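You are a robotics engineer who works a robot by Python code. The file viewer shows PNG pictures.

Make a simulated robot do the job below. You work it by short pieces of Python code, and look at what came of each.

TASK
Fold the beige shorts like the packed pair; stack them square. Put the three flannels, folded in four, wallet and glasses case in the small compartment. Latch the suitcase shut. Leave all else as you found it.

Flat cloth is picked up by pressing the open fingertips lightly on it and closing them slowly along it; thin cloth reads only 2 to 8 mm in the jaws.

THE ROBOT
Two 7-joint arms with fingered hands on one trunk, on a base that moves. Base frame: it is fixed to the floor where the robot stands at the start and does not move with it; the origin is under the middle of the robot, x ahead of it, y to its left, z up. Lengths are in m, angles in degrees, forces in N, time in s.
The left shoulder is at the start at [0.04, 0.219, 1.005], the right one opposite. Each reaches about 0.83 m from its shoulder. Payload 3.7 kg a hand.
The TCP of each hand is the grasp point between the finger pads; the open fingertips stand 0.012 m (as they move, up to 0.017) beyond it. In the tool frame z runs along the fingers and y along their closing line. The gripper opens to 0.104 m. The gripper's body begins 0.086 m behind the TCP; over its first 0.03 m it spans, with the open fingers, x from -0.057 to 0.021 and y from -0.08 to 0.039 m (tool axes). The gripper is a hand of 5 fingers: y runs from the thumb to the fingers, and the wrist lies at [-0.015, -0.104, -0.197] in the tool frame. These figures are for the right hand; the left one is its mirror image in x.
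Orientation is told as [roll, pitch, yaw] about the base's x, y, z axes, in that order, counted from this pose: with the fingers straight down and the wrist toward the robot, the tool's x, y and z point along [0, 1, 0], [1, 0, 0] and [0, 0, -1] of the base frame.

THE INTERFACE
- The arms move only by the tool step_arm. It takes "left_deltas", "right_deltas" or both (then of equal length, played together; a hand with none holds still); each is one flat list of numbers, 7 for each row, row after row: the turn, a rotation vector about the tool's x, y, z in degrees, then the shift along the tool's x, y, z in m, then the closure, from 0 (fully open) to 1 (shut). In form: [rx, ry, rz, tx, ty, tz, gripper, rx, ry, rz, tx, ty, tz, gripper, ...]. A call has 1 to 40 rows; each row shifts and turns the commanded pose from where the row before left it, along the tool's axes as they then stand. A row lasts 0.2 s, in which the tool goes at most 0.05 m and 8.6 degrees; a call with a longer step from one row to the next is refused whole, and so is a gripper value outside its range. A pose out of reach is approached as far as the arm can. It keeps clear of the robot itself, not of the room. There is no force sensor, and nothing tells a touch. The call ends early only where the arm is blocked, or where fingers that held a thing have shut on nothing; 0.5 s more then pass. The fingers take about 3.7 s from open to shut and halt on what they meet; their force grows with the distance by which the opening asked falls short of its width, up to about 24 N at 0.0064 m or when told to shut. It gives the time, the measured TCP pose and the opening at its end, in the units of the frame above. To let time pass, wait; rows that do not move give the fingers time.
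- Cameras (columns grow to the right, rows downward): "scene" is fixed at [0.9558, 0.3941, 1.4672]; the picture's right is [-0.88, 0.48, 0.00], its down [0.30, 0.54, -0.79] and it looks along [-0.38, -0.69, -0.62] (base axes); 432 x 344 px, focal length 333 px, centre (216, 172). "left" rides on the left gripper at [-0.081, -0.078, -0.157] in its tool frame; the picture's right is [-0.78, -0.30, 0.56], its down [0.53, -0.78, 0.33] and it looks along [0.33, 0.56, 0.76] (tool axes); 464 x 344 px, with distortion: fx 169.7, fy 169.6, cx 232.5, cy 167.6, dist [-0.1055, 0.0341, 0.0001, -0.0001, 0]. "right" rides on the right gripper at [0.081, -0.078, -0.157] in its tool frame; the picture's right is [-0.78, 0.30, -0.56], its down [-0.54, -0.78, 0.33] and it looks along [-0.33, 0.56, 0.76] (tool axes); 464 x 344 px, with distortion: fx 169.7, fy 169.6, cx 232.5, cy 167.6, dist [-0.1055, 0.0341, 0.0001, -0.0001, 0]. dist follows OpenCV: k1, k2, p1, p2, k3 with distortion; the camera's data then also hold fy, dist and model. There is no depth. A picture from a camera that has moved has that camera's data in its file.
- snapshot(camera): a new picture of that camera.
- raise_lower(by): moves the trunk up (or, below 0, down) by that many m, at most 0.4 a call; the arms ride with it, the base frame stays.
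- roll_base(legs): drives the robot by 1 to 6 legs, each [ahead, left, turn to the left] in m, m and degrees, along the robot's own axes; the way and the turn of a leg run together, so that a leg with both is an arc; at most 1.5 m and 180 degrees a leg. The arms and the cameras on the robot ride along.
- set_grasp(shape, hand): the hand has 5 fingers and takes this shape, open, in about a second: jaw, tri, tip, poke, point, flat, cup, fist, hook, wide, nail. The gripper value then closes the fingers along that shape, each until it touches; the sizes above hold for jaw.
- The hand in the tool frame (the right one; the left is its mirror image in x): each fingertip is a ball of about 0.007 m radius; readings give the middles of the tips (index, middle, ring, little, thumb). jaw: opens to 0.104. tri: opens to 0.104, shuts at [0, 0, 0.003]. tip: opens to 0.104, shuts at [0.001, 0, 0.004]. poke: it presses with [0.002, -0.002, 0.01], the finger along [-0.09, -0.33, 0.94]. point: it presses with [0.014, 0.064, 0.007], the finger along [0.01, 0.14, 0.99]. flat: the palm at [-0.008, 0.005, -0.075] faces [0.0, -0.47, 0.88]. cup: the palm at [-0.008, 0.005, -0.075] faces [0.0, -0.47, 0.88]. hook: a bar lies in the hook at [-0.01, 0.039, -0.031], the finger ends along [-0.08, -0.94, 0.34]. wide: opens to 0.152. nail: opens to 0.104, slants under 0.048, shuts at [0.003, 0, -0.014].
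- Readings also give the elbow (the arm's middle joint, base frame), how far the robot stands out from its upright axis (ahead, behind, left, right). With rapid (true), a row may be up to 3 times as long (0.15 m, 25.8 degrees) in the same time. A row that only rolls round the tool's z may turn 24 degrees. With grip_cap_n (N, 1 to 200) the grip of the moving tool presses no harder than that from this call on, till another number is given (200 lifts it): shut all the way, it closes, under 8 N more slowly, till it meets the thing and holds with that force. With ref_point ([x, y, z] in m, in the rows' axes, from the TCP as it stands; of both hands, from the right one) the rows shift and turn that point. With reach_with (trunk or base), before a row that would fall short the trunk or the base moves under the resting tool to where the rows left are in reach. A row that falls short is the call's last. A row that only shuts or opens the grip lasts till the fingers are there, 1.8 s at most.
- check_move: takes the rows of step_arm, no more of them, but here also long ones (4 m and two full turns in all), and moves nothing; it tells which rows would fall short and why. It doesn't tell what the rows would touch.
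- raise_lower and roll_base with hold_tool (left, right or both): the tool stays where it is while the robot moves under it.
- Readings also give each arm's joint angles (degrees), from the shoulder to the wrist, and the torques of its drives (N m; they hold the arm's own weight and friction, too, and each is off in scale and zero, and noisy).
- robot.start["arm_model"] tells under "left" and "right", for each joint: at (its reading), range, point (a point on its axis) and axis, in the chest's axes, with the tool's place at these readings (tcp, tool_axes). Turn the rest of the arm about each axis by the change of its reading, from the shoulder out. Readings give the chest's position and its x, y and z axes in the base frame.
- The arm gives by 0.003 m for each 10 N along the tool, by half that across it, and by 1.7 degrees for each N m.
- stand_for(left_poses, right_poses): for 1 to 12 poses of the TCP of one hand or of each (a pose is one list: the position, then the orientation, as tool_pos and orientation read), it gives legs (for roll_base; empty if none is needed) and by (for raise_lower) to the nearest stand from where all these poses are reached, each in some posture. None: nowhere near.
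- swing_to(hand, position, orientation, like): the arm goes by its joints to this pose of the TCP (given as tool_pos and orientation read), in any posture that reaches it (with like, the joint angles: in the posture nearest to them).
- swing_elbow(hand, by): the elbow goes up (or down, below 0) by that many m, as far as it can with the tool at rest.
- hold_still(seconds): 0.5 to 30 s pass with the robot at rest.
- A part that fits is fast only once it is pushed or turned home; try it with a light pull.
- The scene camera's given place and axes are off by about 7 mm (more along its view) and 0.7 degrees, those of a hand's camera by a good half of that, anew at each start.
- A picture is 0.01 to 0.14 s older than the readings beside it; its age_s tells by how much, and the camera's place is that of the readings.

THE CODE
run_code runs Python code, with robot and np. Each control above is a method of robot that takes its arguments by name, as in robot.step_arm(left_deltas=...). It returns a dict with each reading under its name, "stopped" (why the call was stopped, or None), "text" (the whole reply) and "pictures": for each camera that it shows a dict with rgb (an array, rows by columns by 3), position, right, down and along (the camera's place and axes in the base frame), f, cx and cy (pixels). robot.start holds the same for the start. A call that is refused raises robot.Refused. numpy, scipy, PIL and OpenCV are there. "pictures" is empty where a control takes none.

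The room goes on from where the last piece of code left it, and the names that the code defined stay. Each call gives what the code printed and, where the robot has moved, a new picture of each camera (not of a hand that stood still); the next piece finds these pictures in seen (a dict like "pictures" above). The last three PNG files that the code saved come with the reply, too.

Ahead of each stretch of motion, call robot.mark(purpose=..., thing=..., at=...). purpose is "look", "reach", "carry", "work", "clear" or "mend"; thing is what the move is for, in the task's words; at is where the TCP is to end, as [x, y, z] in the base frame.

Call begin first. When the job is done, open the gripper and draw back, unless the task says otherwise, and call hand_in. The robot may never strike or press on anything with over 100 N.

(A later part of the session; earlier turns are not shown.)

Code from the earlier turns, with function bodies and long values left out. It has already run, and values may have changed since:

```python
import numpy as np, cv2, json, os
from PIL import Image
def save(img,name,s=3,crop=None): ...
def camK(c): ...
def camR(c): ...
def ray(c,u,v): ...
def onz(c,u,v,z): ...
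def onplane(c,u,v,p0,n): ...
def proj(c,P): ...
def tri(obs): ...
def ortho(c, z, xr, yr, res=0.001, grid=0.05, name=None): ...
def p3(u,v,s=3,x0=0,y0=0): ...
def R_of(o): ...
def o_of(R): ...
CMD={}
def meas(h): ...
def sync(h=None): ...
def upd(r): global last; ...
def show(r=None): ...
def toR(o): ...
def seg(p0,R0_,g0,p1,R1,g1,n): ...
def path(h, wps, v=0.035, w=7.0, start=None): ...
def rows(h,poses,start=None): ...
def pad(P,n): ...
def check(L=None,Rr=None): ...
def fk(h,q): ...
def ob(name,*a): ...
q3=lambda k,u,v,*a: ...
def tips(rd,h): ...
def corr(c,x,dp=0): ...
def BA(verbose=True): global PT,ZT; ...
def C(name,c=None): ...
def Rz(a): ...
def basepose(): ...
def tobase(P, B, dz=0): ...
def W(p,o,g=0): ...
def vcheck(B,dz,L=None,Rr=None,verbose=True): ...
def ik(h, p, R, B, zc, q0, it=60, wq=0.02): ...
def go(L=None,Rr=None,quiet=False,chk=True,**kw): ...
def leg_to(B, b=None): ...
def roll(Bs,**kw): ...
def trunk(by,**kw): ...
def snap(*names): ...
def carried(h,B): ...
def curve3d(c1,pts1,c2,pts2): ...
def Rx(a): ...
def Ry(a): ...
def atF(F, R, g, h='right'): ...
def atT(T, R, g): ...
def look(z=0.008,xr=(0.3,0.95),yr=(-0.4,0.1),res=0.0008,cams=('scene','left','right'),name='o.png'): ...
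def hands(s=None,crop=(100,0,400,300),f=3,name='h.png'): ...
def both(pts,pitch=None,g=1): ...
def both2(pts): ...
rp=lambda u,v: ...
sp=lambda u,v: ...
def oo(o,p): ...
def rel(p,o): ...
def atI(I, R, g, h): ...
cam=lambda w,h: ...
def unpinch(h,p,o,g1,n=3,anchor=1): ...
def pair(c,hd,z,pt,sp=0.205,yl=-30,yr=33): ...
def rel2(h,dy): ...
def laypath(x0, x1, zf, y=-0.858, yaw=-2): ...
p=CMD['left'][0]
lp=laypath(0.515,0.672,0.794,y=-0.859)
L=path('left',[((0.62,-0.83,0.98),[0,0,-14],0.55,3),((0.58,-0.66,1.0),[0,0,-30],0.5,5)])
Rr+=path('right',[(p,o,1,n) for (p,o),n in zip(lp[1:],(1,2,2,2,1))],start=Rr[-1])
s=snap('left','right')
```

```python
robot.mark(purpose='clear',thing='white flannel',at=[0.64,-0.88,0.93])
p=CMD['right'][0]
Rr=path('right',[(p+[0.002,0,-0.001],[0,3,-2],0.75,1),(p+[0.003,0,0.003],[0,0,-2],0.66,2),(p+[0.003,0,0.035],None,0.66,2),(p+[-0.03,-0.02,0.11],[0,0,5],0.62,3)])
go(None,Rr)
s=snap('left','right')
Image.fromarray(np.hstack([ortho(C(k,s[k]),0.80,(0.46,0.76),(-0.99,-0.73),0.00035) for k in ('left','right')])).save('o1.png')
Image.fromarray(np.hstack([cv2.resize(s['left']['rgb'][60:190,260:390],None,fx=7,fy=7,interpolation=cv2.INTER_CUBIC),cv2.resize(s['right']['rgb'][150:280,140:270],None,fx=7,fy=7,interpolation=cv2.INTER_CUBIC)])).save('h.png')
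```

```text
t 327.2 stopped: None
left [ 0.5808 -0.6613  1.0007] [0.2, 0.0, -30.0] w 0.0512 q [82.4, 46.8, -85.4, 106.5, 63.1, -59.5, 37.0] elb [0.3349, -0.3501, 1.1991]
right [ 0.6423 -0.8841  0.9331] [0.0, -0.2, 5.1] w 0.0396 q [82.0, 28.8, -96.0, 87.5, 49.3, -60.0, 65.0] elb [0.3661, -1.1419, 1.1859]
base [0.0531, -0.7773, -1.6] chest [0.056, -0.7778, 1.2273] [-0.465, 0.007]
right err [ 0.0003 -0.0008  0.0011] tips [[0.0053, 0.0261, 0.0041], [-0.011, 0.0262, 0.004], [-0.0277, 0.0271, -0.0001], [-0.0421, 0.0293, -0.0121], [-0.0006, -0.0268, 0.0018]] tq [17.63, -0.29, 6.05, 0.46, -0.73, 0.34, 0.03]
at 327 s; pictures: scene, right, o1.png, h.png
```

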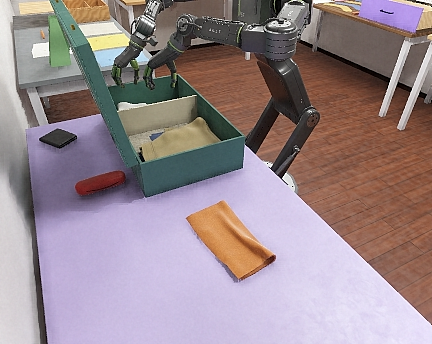

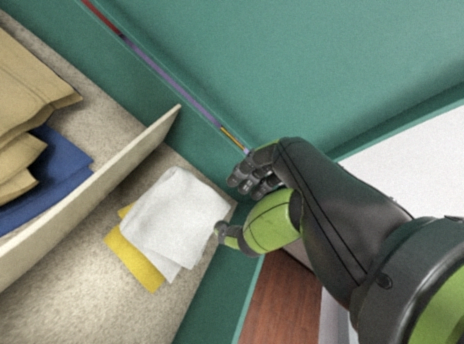

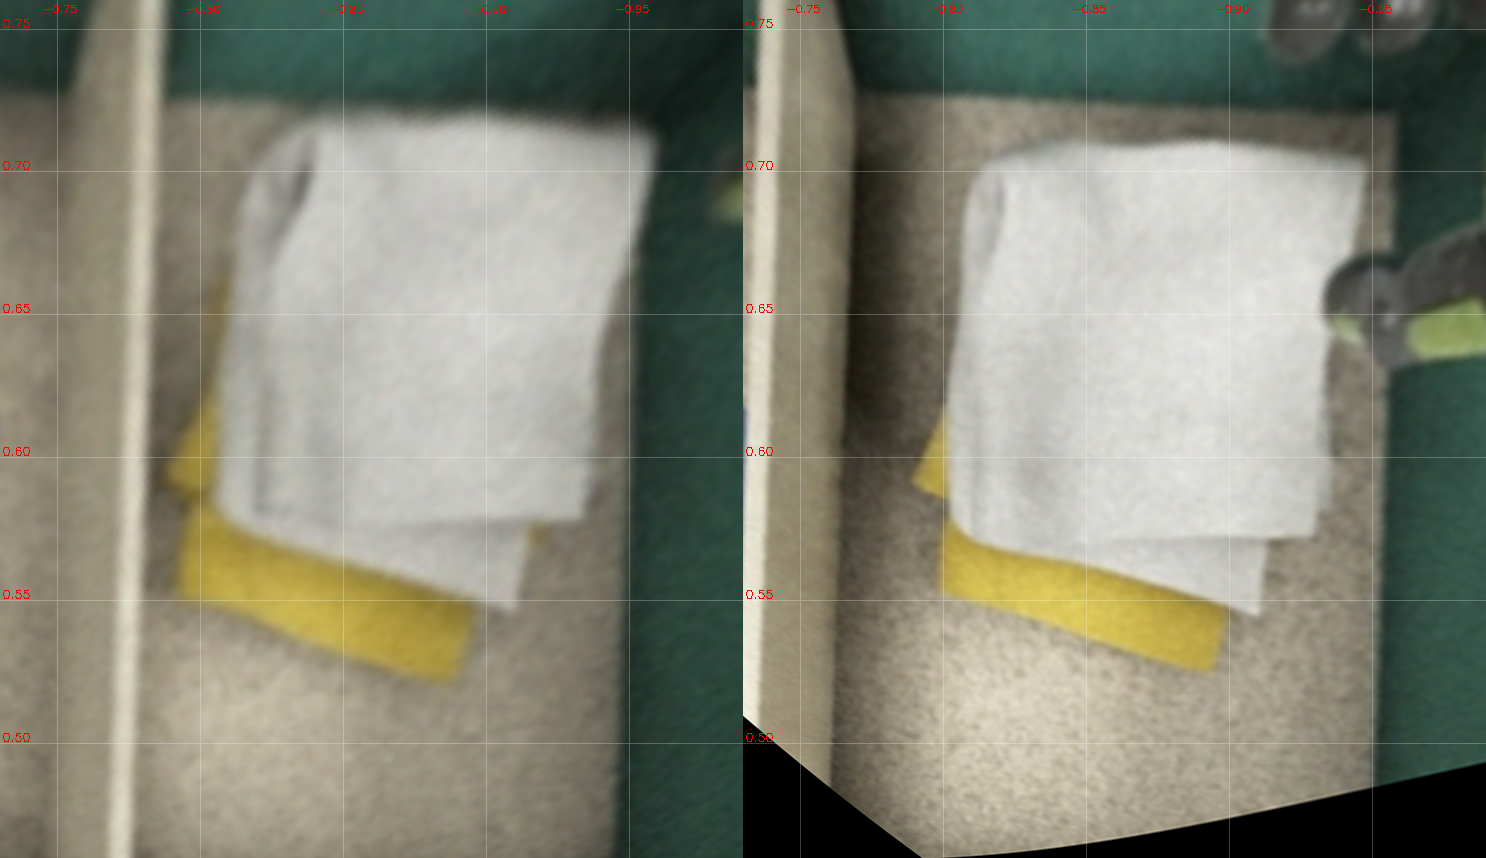

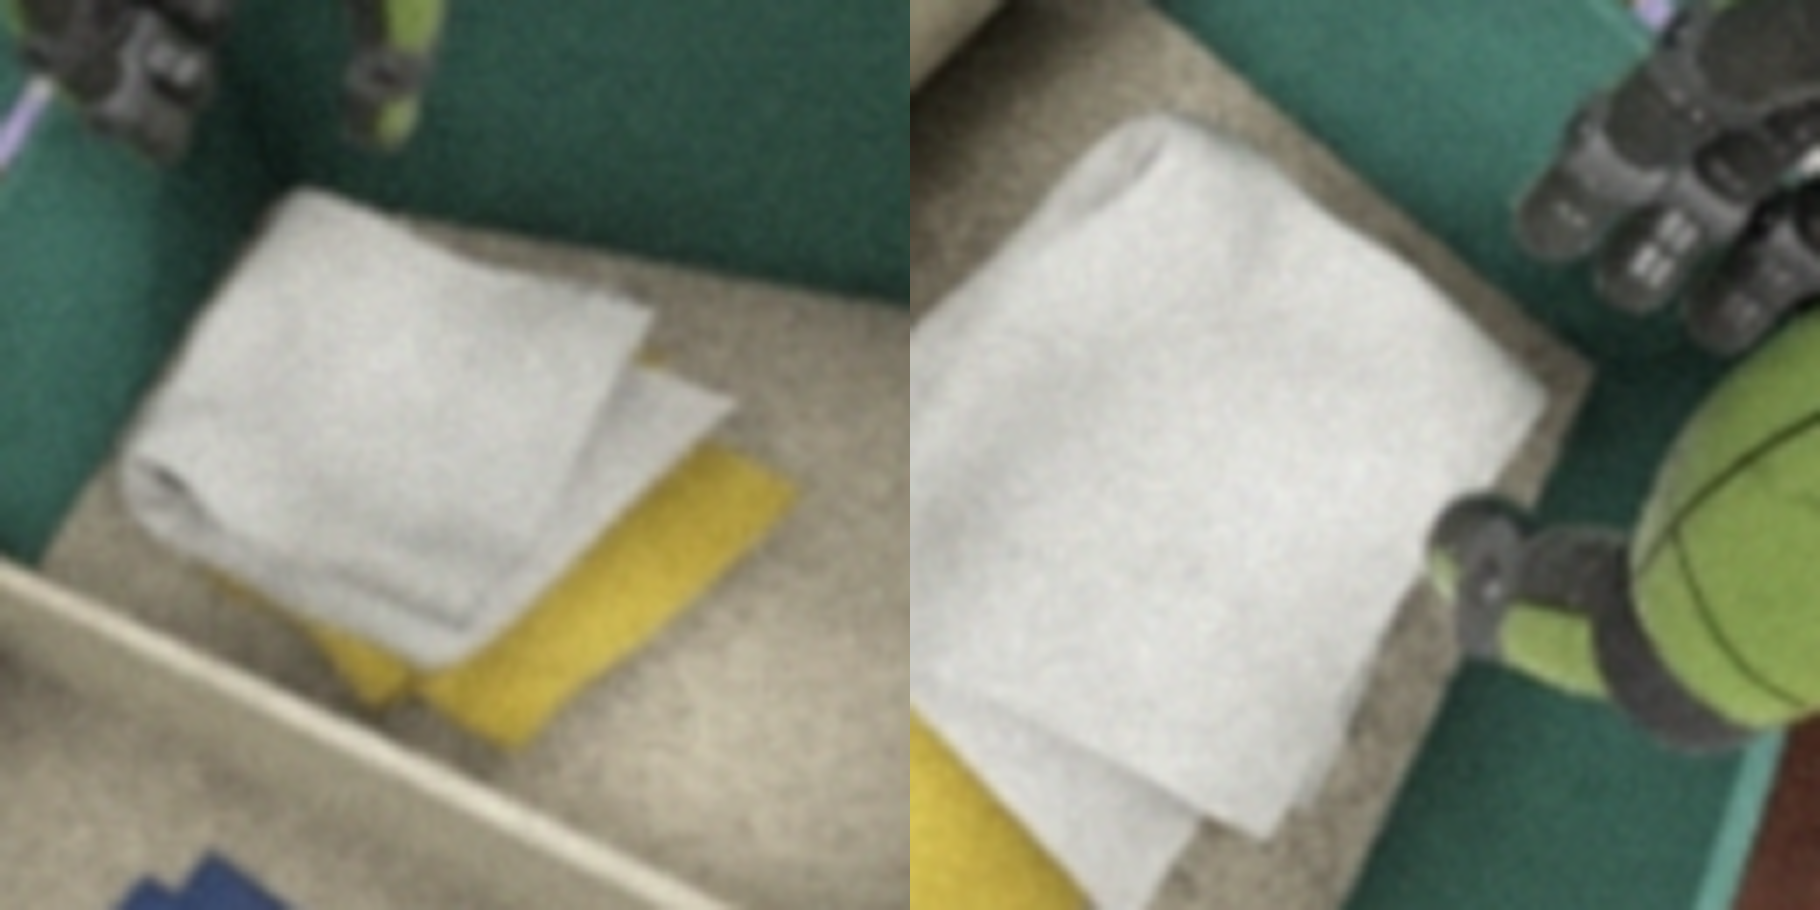

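```python
PC=s
cl,cr=C('left',s['left']),C('right',s['right'])
def T(a,b): 
    p,e=tri([(cl,*p3(a[0],a[1],7,260,60)),(cr,*p3(b[0]-910,b[1],7,140,150))]); return np.round(p,4),np.round(e,4)
print('white top corner',T((655,313),(1272,840)))
print('white far right',T((305,187),(1545,400)))
print('white loop dark',T((165,483),(1135,160)))
z=np.hstack([ortho(cl,zz,(0.64,0.76),(-0.98,-0.78),0.0004) for zz in (0.81,0.825,0.84)]); z2=np.hstack([ortho(cr,zz,(0.64,0.76),(-0.98,-0.78),0.0004) for zz in (0.81,0.825,0.84)])
Image.fromarray(np.vstack([z,z2])).save('o1.png')
```

```text
white top corner (array([ 0.5733, -0.924 ,  0.8141]), array([0.0009, 0.0009]))
white far right (array([ 0.6803, -0.9266,  0.8437]), array([0.0003, 0.0003]))
white loop dark (array([ 0.6688, -0.8166,  0.8438]), array([0.0004, 0.0004]))
at 327 s; pictures: o1.png
```

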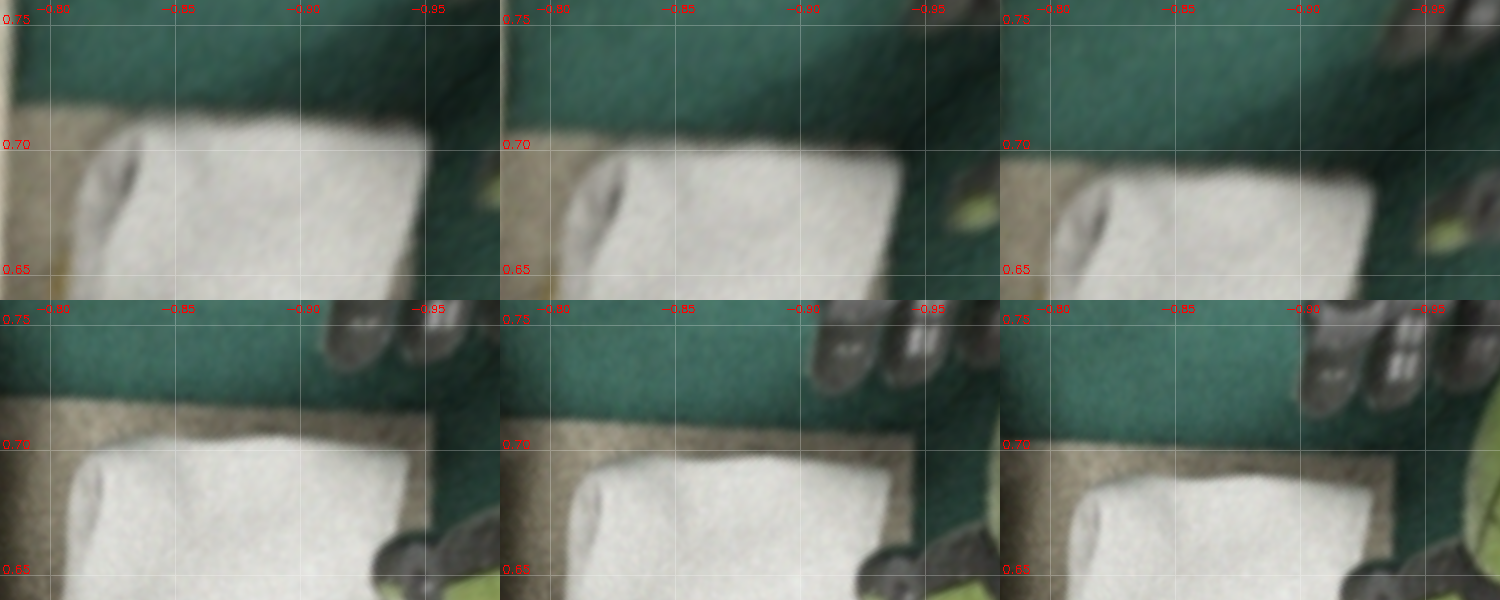

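```python
aL=np.array([0.673,-0.884,0.813])
robot.mark(purpose='mend',thing='white flannel (lift it off the yellow)',at=aL.tolist())
Rr=path('right',[((0.62,-0.93,0.99),[0,0,15],0.55,2),((0.55,-1.09,1.02),[0,0,28],0.5,5)])
L=path('left',[(None,None,None,2),((0.655,-0.86,0.97),[0,-6,-5],0.5,6),(aL+[-0.002,0,0.06],[0,-8,-2],0.5,3),(aL,None,None,3)])
print([round(np.linalg.norm(cam(a,'left')-cam(b,'right')),3) for a,b in zip(L,pad(Rr,len(L)))])
go(L,Rr)
hands(crop=(60,0,420,344),f=2.5,name='h0.png')
try: go(path('left',[(None,None,1,3)]))
except RuntimeError as e: print(e)
hands(crop=(60,0,420,344),f=2.5)
```

```text
[np.float64(0.169), np.float64(0.188), np.float64(0.178), np.float64(0.174), np.float64(0.175), np.float64(0.183), np.float64(0.196), np.float64(0.176), np.float64(0.187), np.float64(0.203), np.float64(0.224), np.float64(0.239), np.float64(0.254), np.float64(0.271)]
t 331.1 stopped: None
left [ 0.6743 -0.8869  0.815 ] [0.3, -7.8, -2.1] w 0.0515 q [65.6, -10.5, -96.1, 40.8, 27.8, -52.3, 78.3] elb [0.376, -0.646, 1.0979]
right [ 0.5506 -1.092   1.0201] [0.3, -0.2, 27.9] w 0.0515 q [89.5, 69.8, -90.9, 104.0, 86.0, -51.6, 5.9] elb [0.2049, -1.293, 1.226]
base [0.0531, -0.7773, -1.6] chest [0.0547, -0.7809, 1.2269] [-0.465, 0.007]
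left err [ 0.0013 -0.0029  0.002 ] tips [[-0.0061, 0.0325, 0.004], [0.011, 0.0328, 0.0042], [0.0277, 0.0336, -0.0003], [0.0426, 0.0361, -0.0126], [0.0002, -0.0337, 0.0029]] tq [13.84, -2.99, 2.26, 0.78, -0.4, 0.17, 0.04]
right err [ 0.0006 -0.002   0.0001] tips [[0.0057, 0.0316, 0.0037], [-0.0112, 0.0326, 0.0042], [-0.0285, 0.0336, 0.0], [-0.0419, 0.0351, -0.0112], [0.0001, -0.0336, 0.0029]] tq [11.4, -0.55, 6.46, -0.17, -0.17, 0.82, 0.03]
t 332.8 stopped: None
left [ 0.6743 -0.8868  0.8136] [0.4, -7.9, -2.1] w 0.0158 q [65.4, -10.5, -96.3, 40.9, 27.4, -52.3, 78.7] elb [0.3761, -0.6459, 1.0973]
right [ 0.5508 -1.0921  1.0201] [0.3, -0.2, 27.8] w 0.0515 q [89.5, 69.9, -90.9, 104.1, 86.0, -51.7, 6.0] elb [0.2049, -1.293, 1.226]
base [0.0532, -0.7773, -1.6] chest [0.0554, -0.7811, 1.2268] [-0.465, 0.007]
left err [ 0.0013 -0.0028  0.0006] tips [[-0.0056, 0.0127, 0.003], [0.011, 0.0128, 0.0035], [0.0276, 0.0107, 0.0003], [0.0413, 0.0106, -0.0118], [-0.0009, -0.0084, 0.0]] tq [15.55, -2.75, 3.41, 1.13, -0.46, 0.27, 0.14]
at 333 s; pictures: scene, right, left, h0.png, h.png
```

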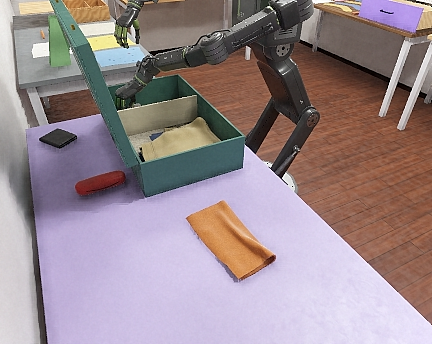

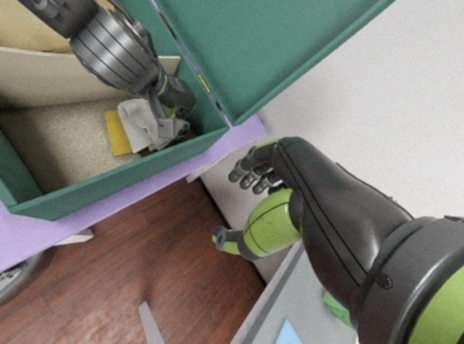

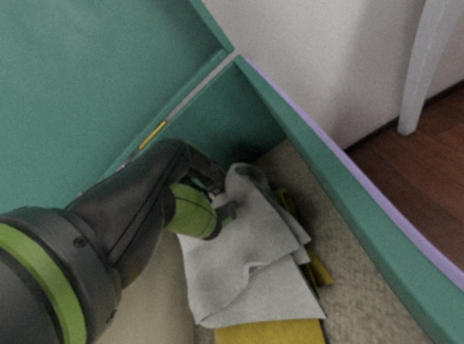

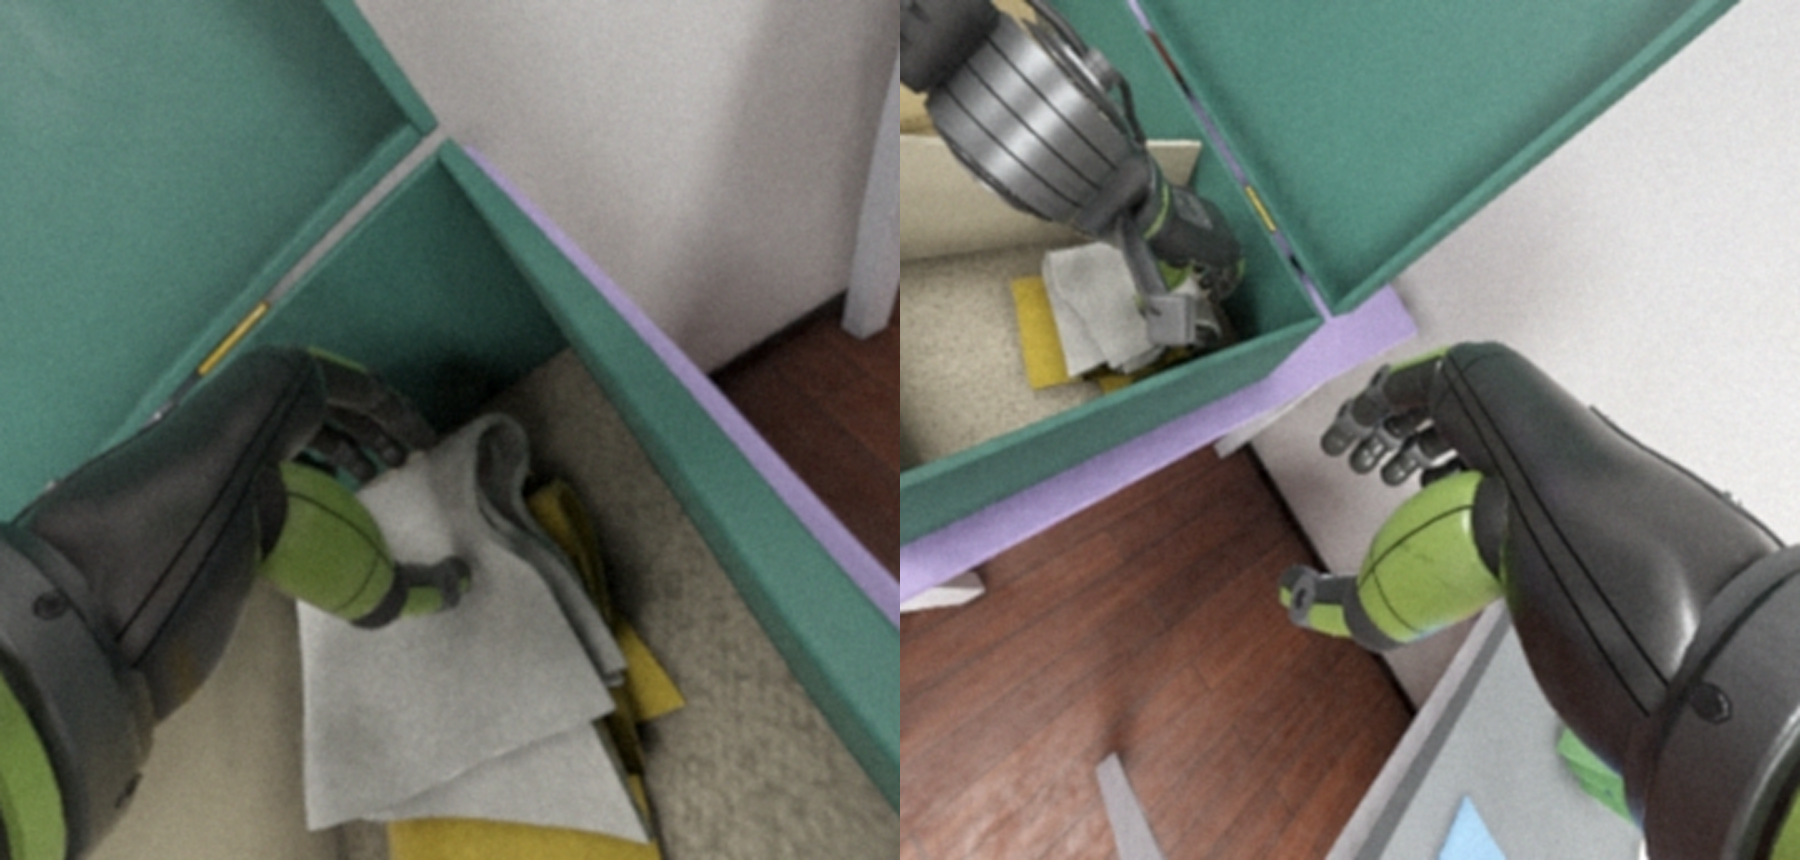

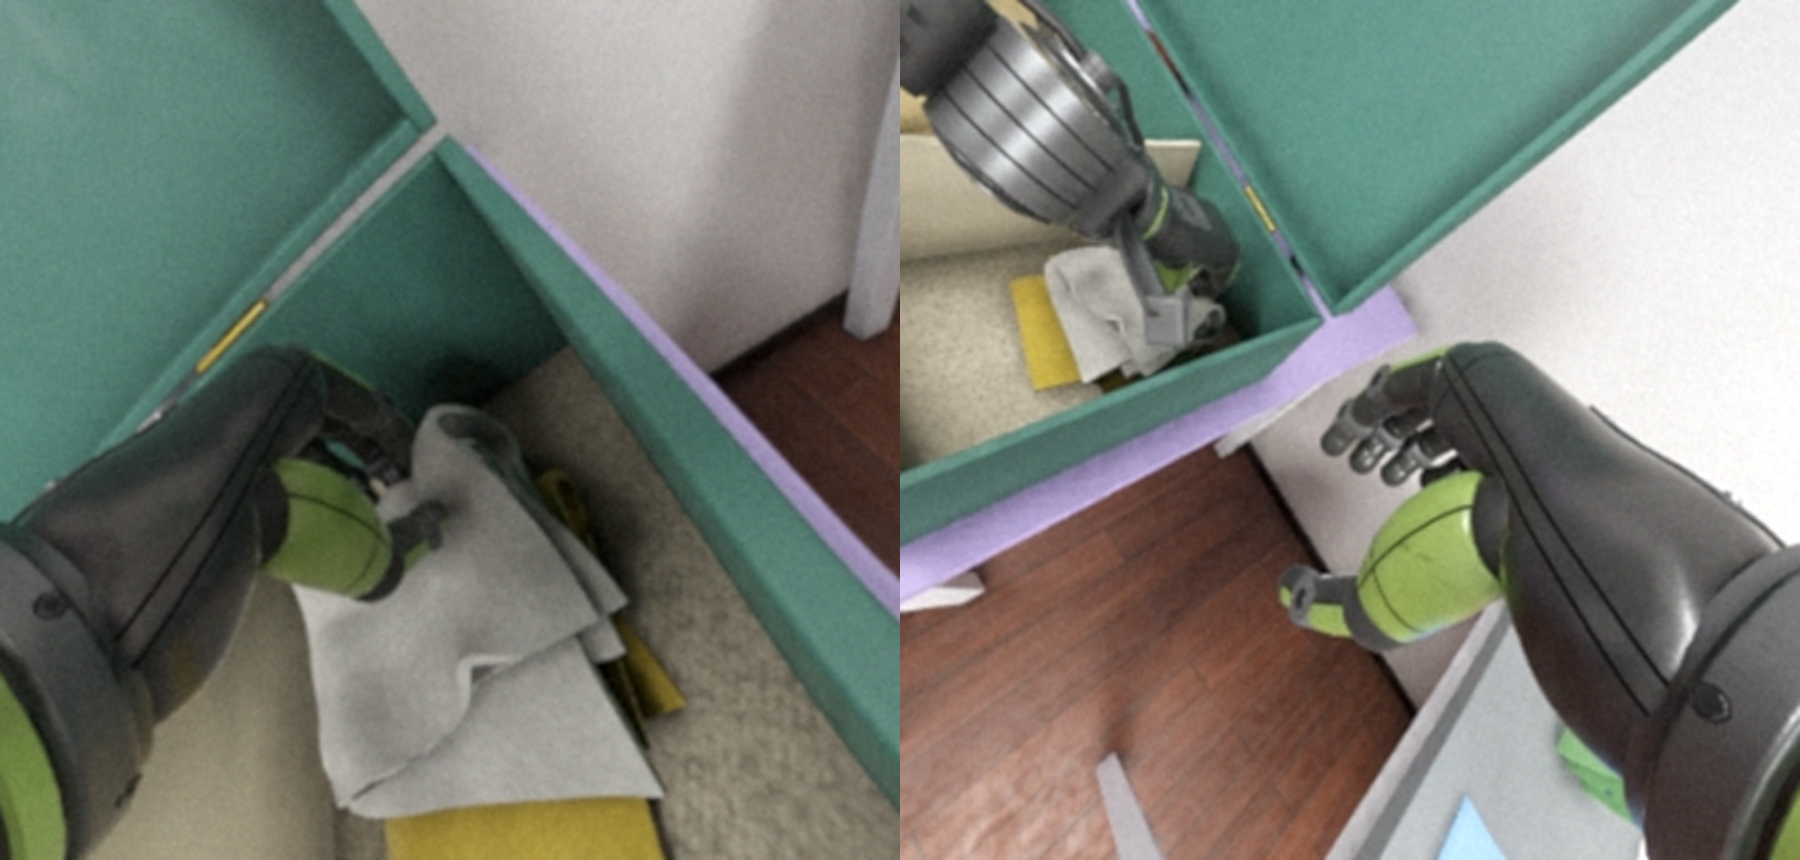

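```python
robot.mark(purpose='mend',thing='white flannel (lift it off the yellow)',at=[0.60,-0.64,1.06])
L=path('left',[(aL+[-0.008,0,0.03],None,1,2),((0.63,-0.875,0.93),[0,-3,-2],1,4),((0.62,-0.86,1.05),[0,0,-5],1,4),((0.58,-0.64,1.06),[0,0,-25],1,6)])
try: go(L)
except RuntimeError as e: print(e)
s=snap('left','right','scene')
Image.fromarray(np.hstack([ortho(C(k,s[k]),0.785,(0.46,0.76),(-0.99,-0.73),0.00035) for k in ('left','right')])).save('o1.png')
hands(s,crop=(60,0,420,344),f=2.5)
save(s['scene']['rgb'],'s.png',8,crop=(130,20,230,130))
```

```text
t 337.4 stopped: None
left [ 0.5798 -0.642   1.0608] [0.2, -0.3, -24.8] w 0.0 q [78.7, 47.3, -69.0, 108.0, 64.6, -73.8, 36.1] elb [0.331, -0.3471, 1.1879]
right [ 0.55   -1.0908  1.0205] [0.2, -0.2, 27.8] w 0.0515 q [89.6, 70.0, -90.8, 104.0, 86.3, -51.7, 5.7] elb [0.2041, -1.293, 1.2251]
base [0.0531, -0.7773, -1.6] chest [0.0544, -0.7783, 1.2252] [-0.465, 0.007]
left err [-0.0002 -0.002   0.0008] tips [[-0.0069, 0.0094, 0.0062], [0.0106, 0.003, 0.0051], [0.0277, 0.0005, -0.0002], [0.0429, 0.0017, -0.0142], [-0.0059, -0.0093, 0.0033]] tq [13.45, 0.97, 6.81, 0.65, -0.4, 0.63, 0.07]
at 338 s; pictures: scene, left, o1.png, h.png, s.png
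```

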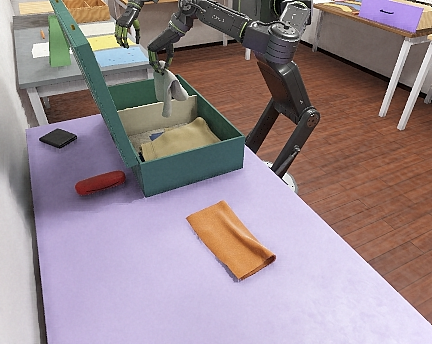

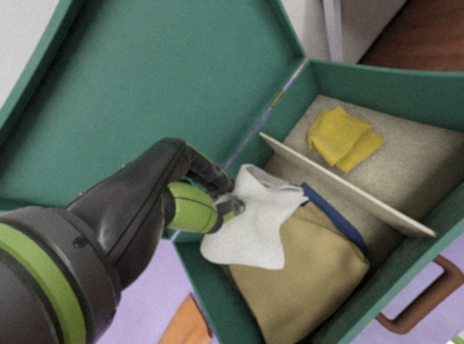

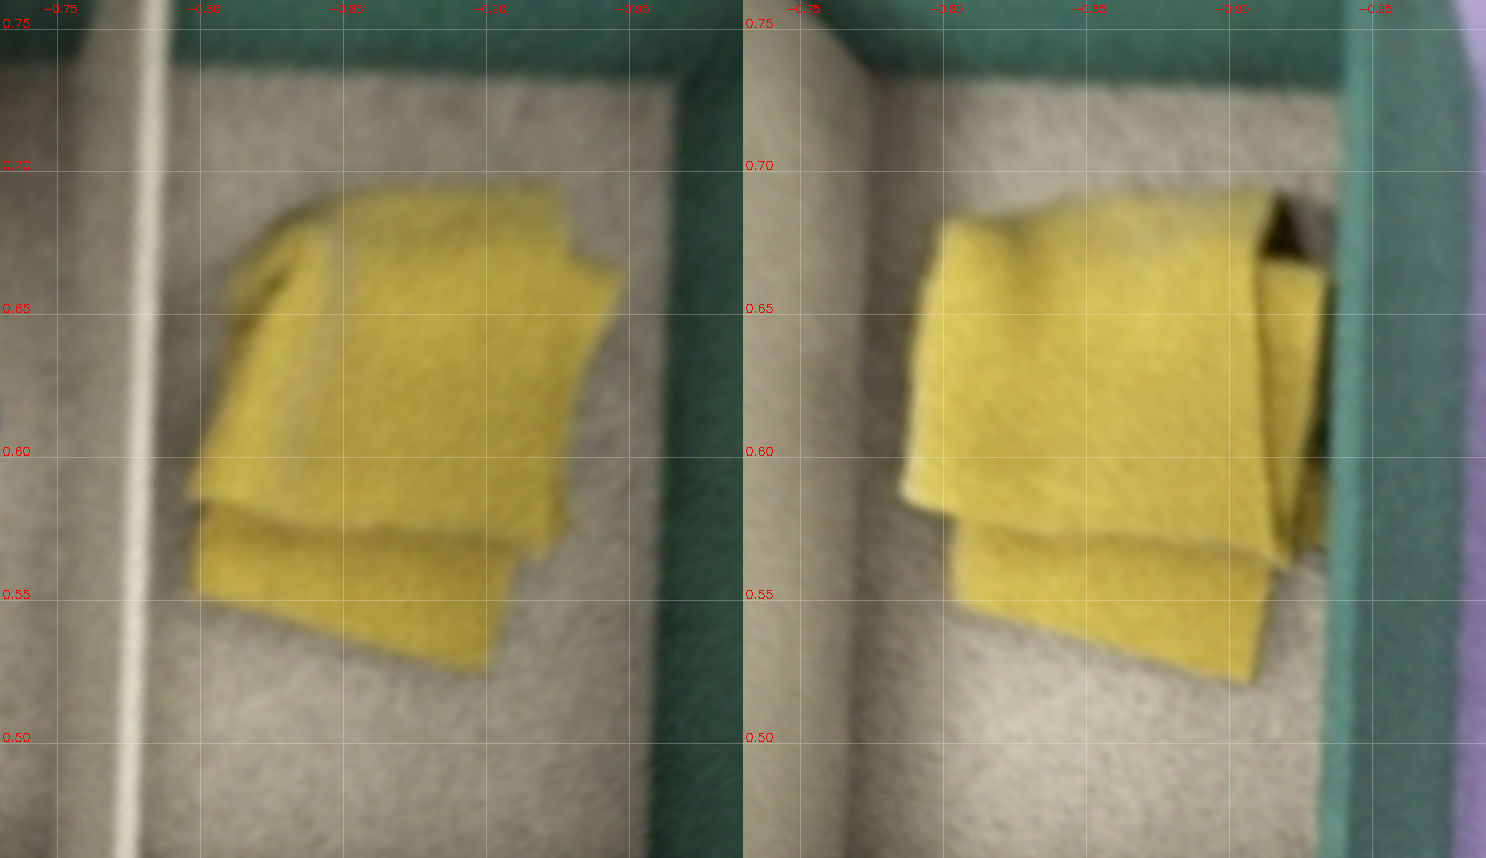

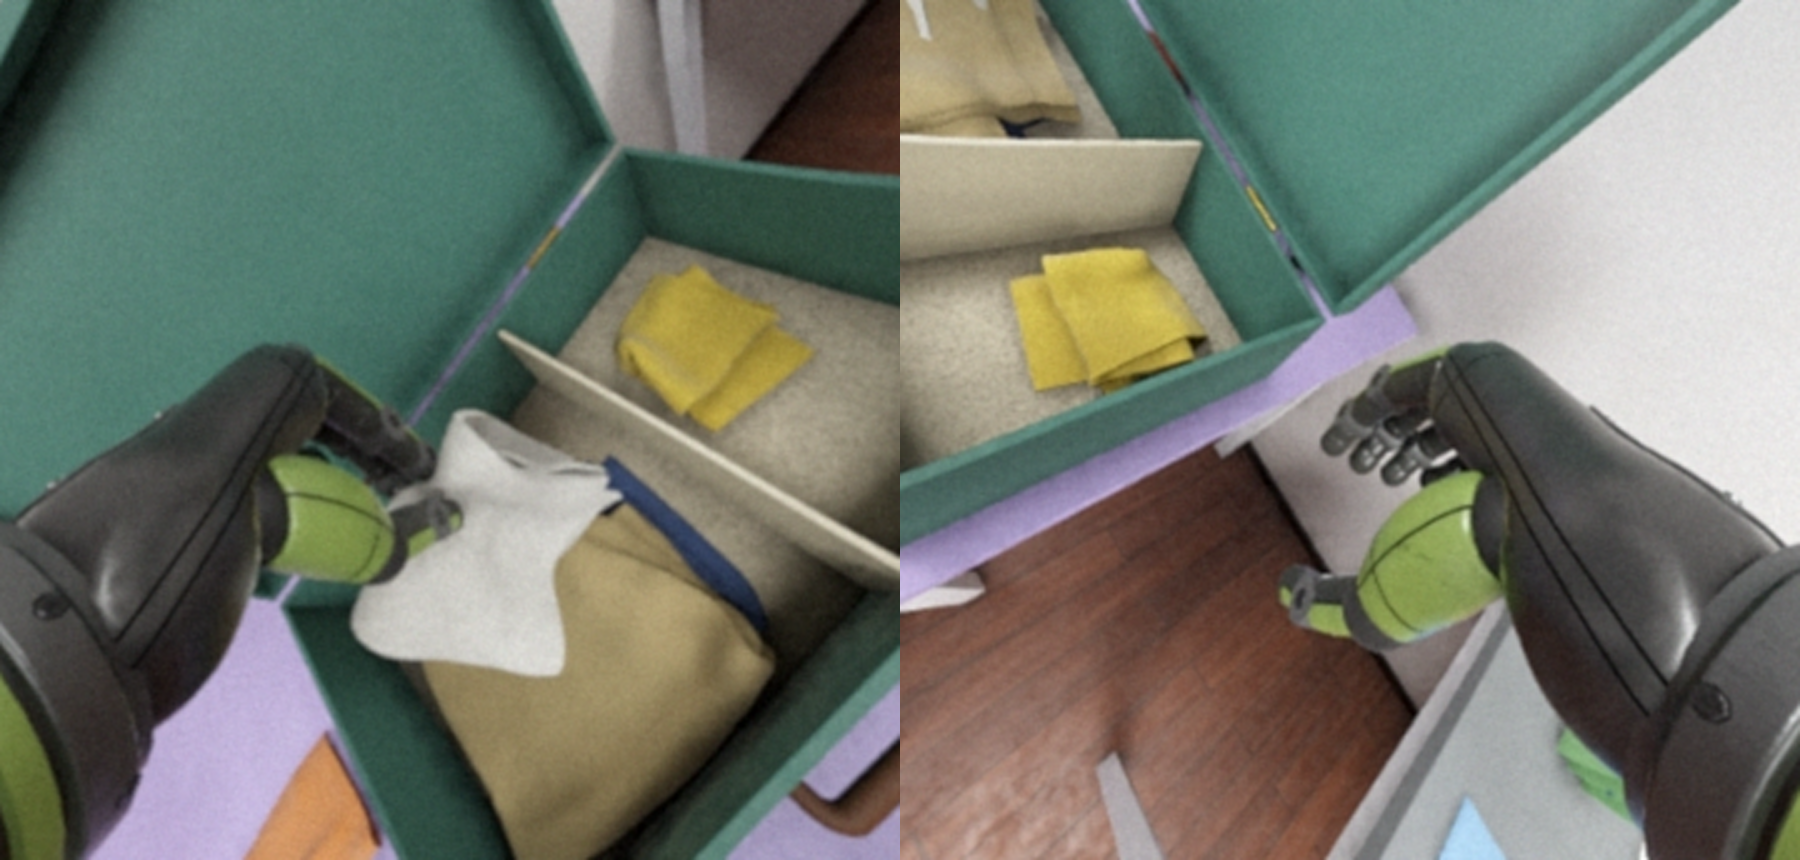

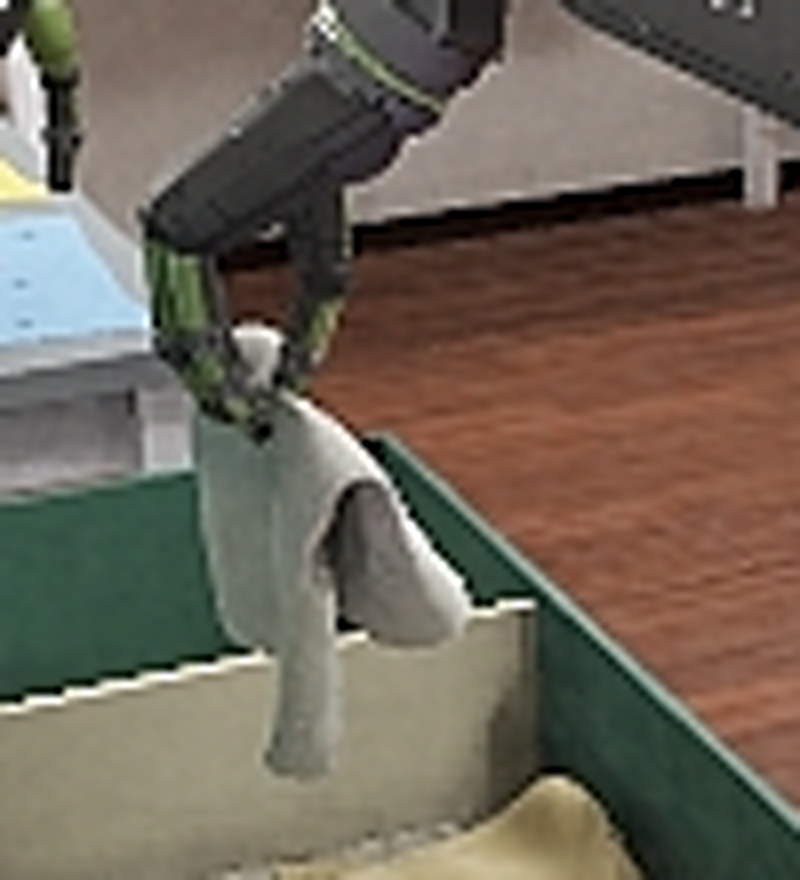

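```python
aR=np.array([0.542,-0.875,0.7800]); oR=[-5,-1,84]
robot.mark(purpose='mend',thing='yellow flannel (take it out to refold)',at=aR.tolist())
Rr=path('right',[((0.545,-0.90,0.97),[-3,0,75],0.66,7),(aR+[0,0.004,0.10],oR,0.66,3),(aR+[0,0.002,0.03],None,None,3)])
print([round(np.linalg.norm(cam(CMD['left'],'left')-cam(b,'right')),3) for b in Rr])
go(None,Rr)
s=snap('left','right')
Image.fromarray(np.hstack([ortho(C(k,s[k]),0.777,(0.46,0.66),(-0.99,-0.77),0.0003) for k in ('left','right')])).save('o1.png')
hands(s,crop=(60,0,420,344),f=2.5)
```

```text
[np.float64(0.365), np.float64(0.352), np.float64(0.339), np.float64(0.327), np.float64(0.315), np.float64(0.303), np.float64(0.29), np.float64(0.299), np.float64(0.31), np.float64(0.324), np.float64(0.339), np.float64(0.354), np.float64(0.371)]
t 342.2 stopped: None
left [ 0.5805 -0.6422  1.0613] [0.2, -0.1, -24.7] w 0.0 q [78.7, 47.2, -69.1, 108.1, 64.5, -73.9, 36.4] elb [0.3308, -0.3471, 1.1889]
right [ 0.543  -0.8741  0.8107] [-5.1, -0.9, 83.7] w 0.0347 q [65.5, 34.7, -93.1, 80.4, 100.7, -39.4, -55.1] elb [0.327, -1.1698, 1.1129]
base [0.0531, -0.7773, -1.6] chest [0.0556, -0.7778, 1.2269] [-0.465, 0.007]
right err [ 0.001  -0.0011  0.0007] tips [[0.0061, 0.0237, 0.0048], [-0.0113, 0.0243, 0.0034], [-0.0279, 0.0242, -0.0005], [-0.042, 0.0268, -0.0122], [-0.0001, -0.0262, 0.0033]] tq [15.03, 1.4, 5.79, 1.85, 0.35, 0.54, 0.0]
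at 342 s; pictures: scene, right, o1.png, h.png
```

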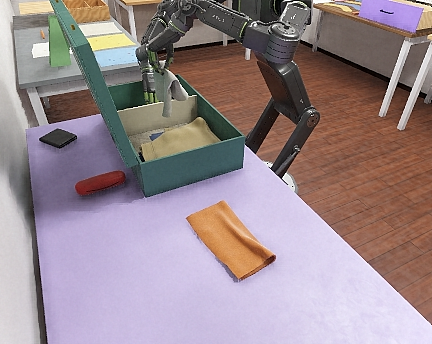

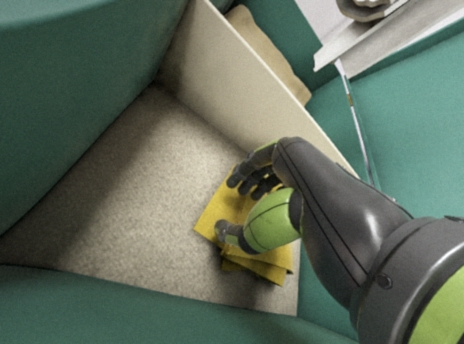

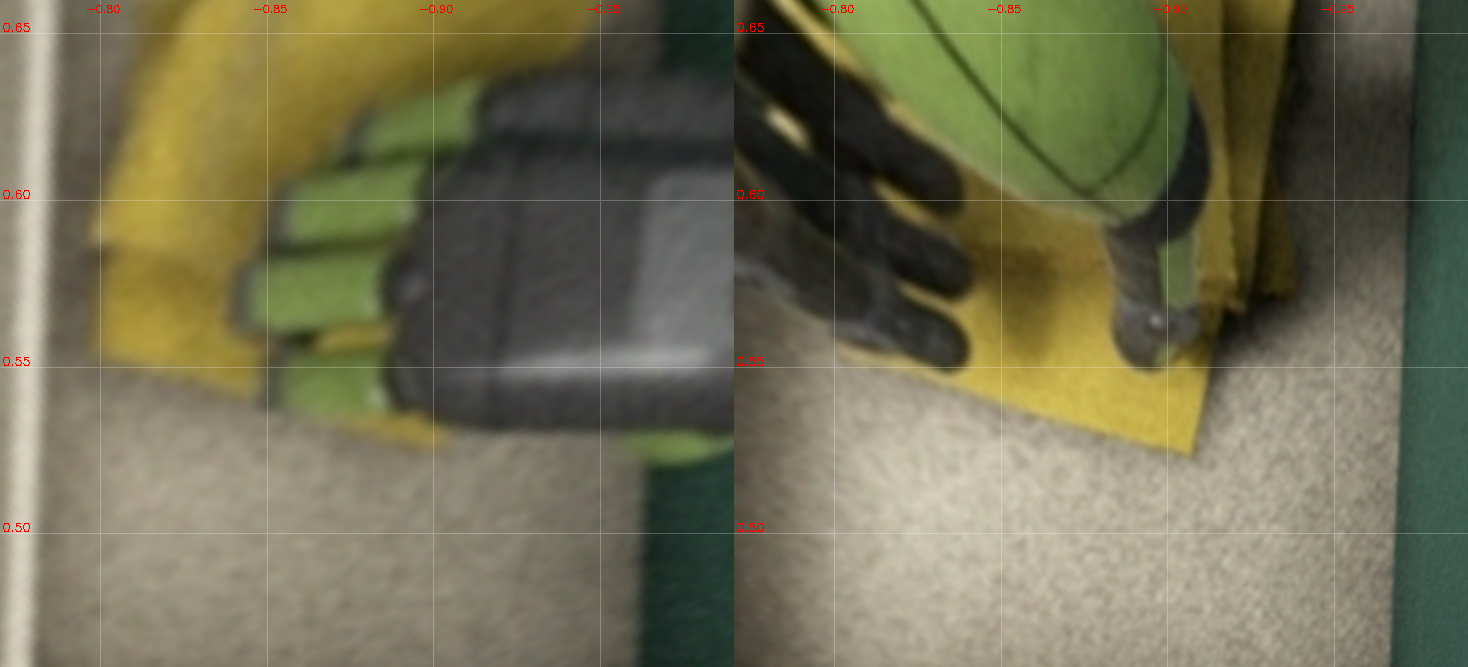

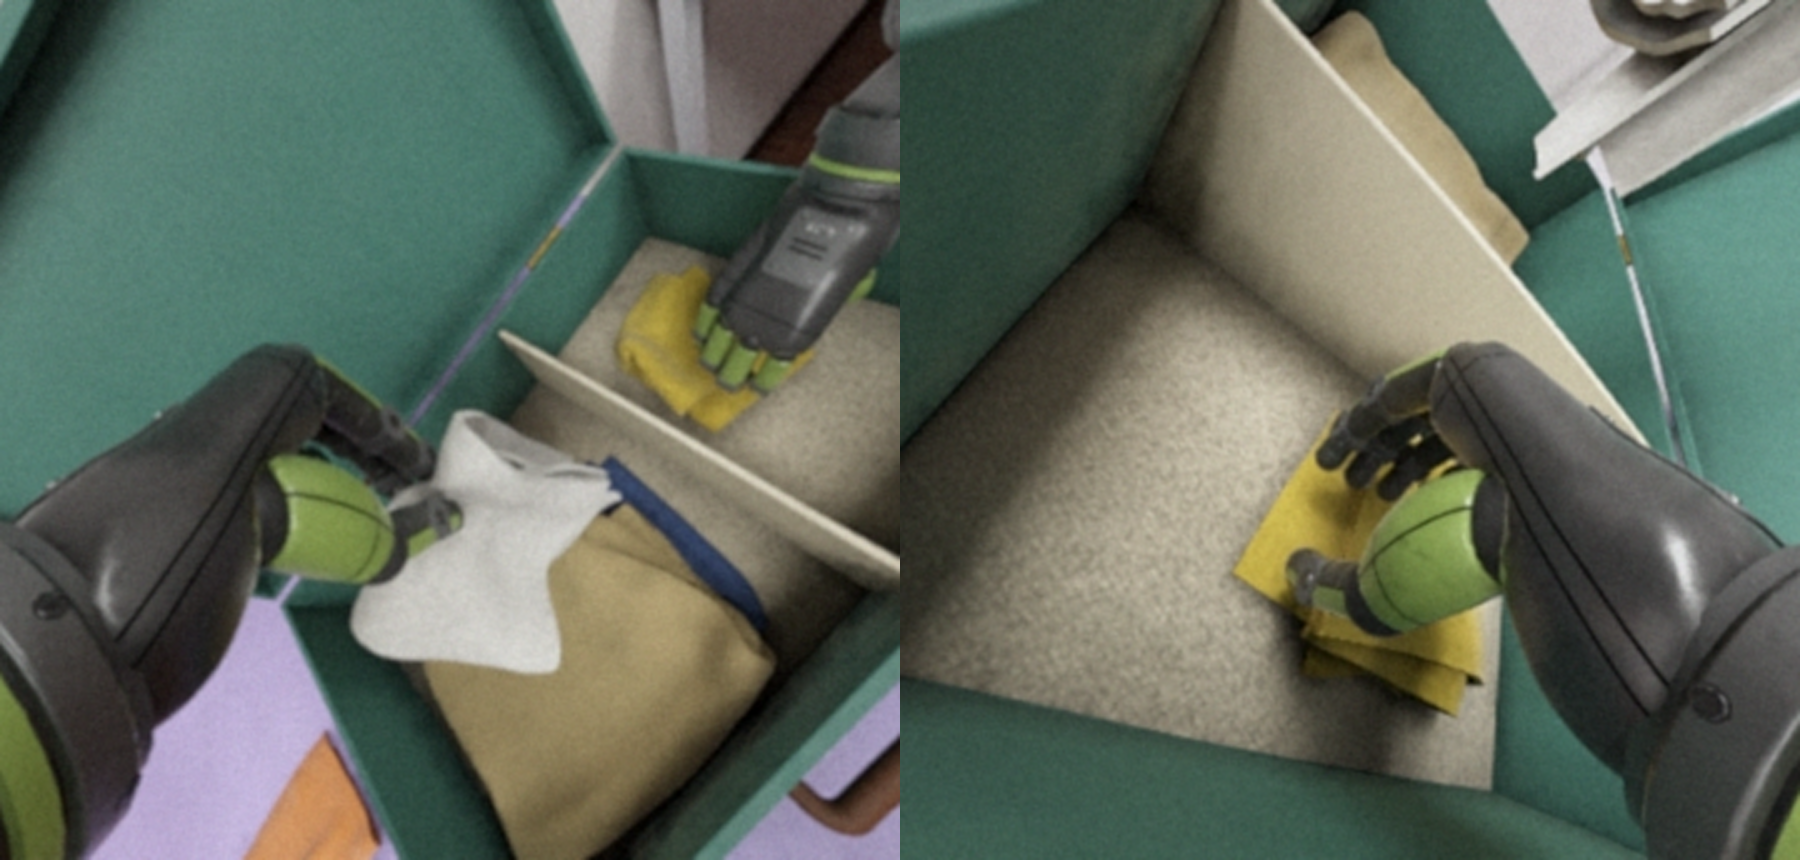

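```python
aR=np.array([0.544,-0.873,0.7795])
go(None,path('right',[(aR+[0,0,0.012],None,None,1),(aR,None,None,2)]))
try: go(None,path('right',[(None,None,1,3)]))
except RuntimeError as e: print(e)
try: go(None,path('right',[(aR+[-0.003,0,0.02],None,1,2),(aR+[-0.02,0.005,0.12],[0,0,70],1,4)]))
except RuntimeError as e: print(e)
hands(crop=(60,0,420,344),f=2.5)
```

```text
t 343.3 stopped: None
left [ 0.5799 -0.642   1.0618] [0.2, -0.2, -24.7] w 0.0 q [78.7, 47.1, -69.1, 107.9, 64.5, -73.9, 36.3] elb [0.3319, -0.3479, 1.189]
right [ 0.5453 -0.8739  0.7855] [-5.3, -1.2, 84.1] w 0.0353 q [61.9, 32.6, -91.5, 75.4, 102.1, -38.8, -60.5] elb [0.3249, -1.1601, 1.096]
base [0.0531, -0.7773, -1.6] chest [0.0537, -0.7779, 1.2269] [-0.465, 0.007]
right err [ 0.0013 -0.0009  0.006 ] tips [[0.0061, 0.0237, 0.0048], [-0.0113, 0.0243, 0.0034], [-0.0282, 0.0234, 0.0002], [-0.042, 0.0268, -0.0122], [-0.0001, -0.0262, 0.0033]] tq [12.36, 0.5, 2.96, 0.65, -0.15, 0.33, -0.03]
t 345.1 stopped: None
left [ 0.5804 -0.6417  1.0614] [0.1, -0.2, -24.7] w 0.0 q [78.7, 47.1, -69.1, 107.9, 64.5, -73.9, 36.3] elb [0.331, -0.347, 1.1891]
right [ 0.5459 -0.8712  0.7843] [-5.3, -1.4, 84.3] w 0.0132 q [61.7, 32.4, -91.3, 75.2, 102.3, -38.8, -61.0] elb [0.326, -1.159, 1.0951]
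base [0.0532, -0.7772, -1.6] chest [0.0547, -0.7771, 1.2268] [-0.465, 0.007]
right err [0.0019 0.0018 0.0048] tips [[0.0051, 0.0123, 0.0029], [-0.0113, 0.0123, 0.0023], [-0.0285, 0.0115, -0.0008], [-0.0435, 0.0122, -0.0132], [0.0017, -0.0027, -0.0013]] tq [12.98, 3.17, 2.84, 0.03, -0.38, -0.16, 0.04]
t 347.1 stopped: None
left [ 0.5803 -0.6422  1.061 ] [0.2, -0.2, -24.7] w 0.0 q [78.7, 47.2, -69.1, 108.0, 64.5, -73.9, 36.4] elb [0.331, -0.347, 1.1891]
right [ 0.5244 -0.8699  0.901 ] [-0.1, -0.1, 70.0] w 0.0033 q [76.6, 41.1, -95.1, 97.2, 90.3, -41.8, -20.5] elb [0.3239, -1.1992, 1.1669]
base [0.0531, -0.7773, -1.6] chest [0.0555, -0.7778, 1.2266] [-0.465, 0.007]
right err [ 0.0004 -0.0019  0.0015] tips [[0.0069, 0.0116, 0.0041], [-0.0119, 0.0069, 0.0035], [-0.0275, 0.0093, -0.0022], [-0.0437, 0.006, -0.0129], [0.0026, -0.0017, -0.0001]] tq [14.47, 0.07, 6.6, 1.33, 0.17, 0.67, -0.02]
at 348 s; pictures: scene, right, h.png
```

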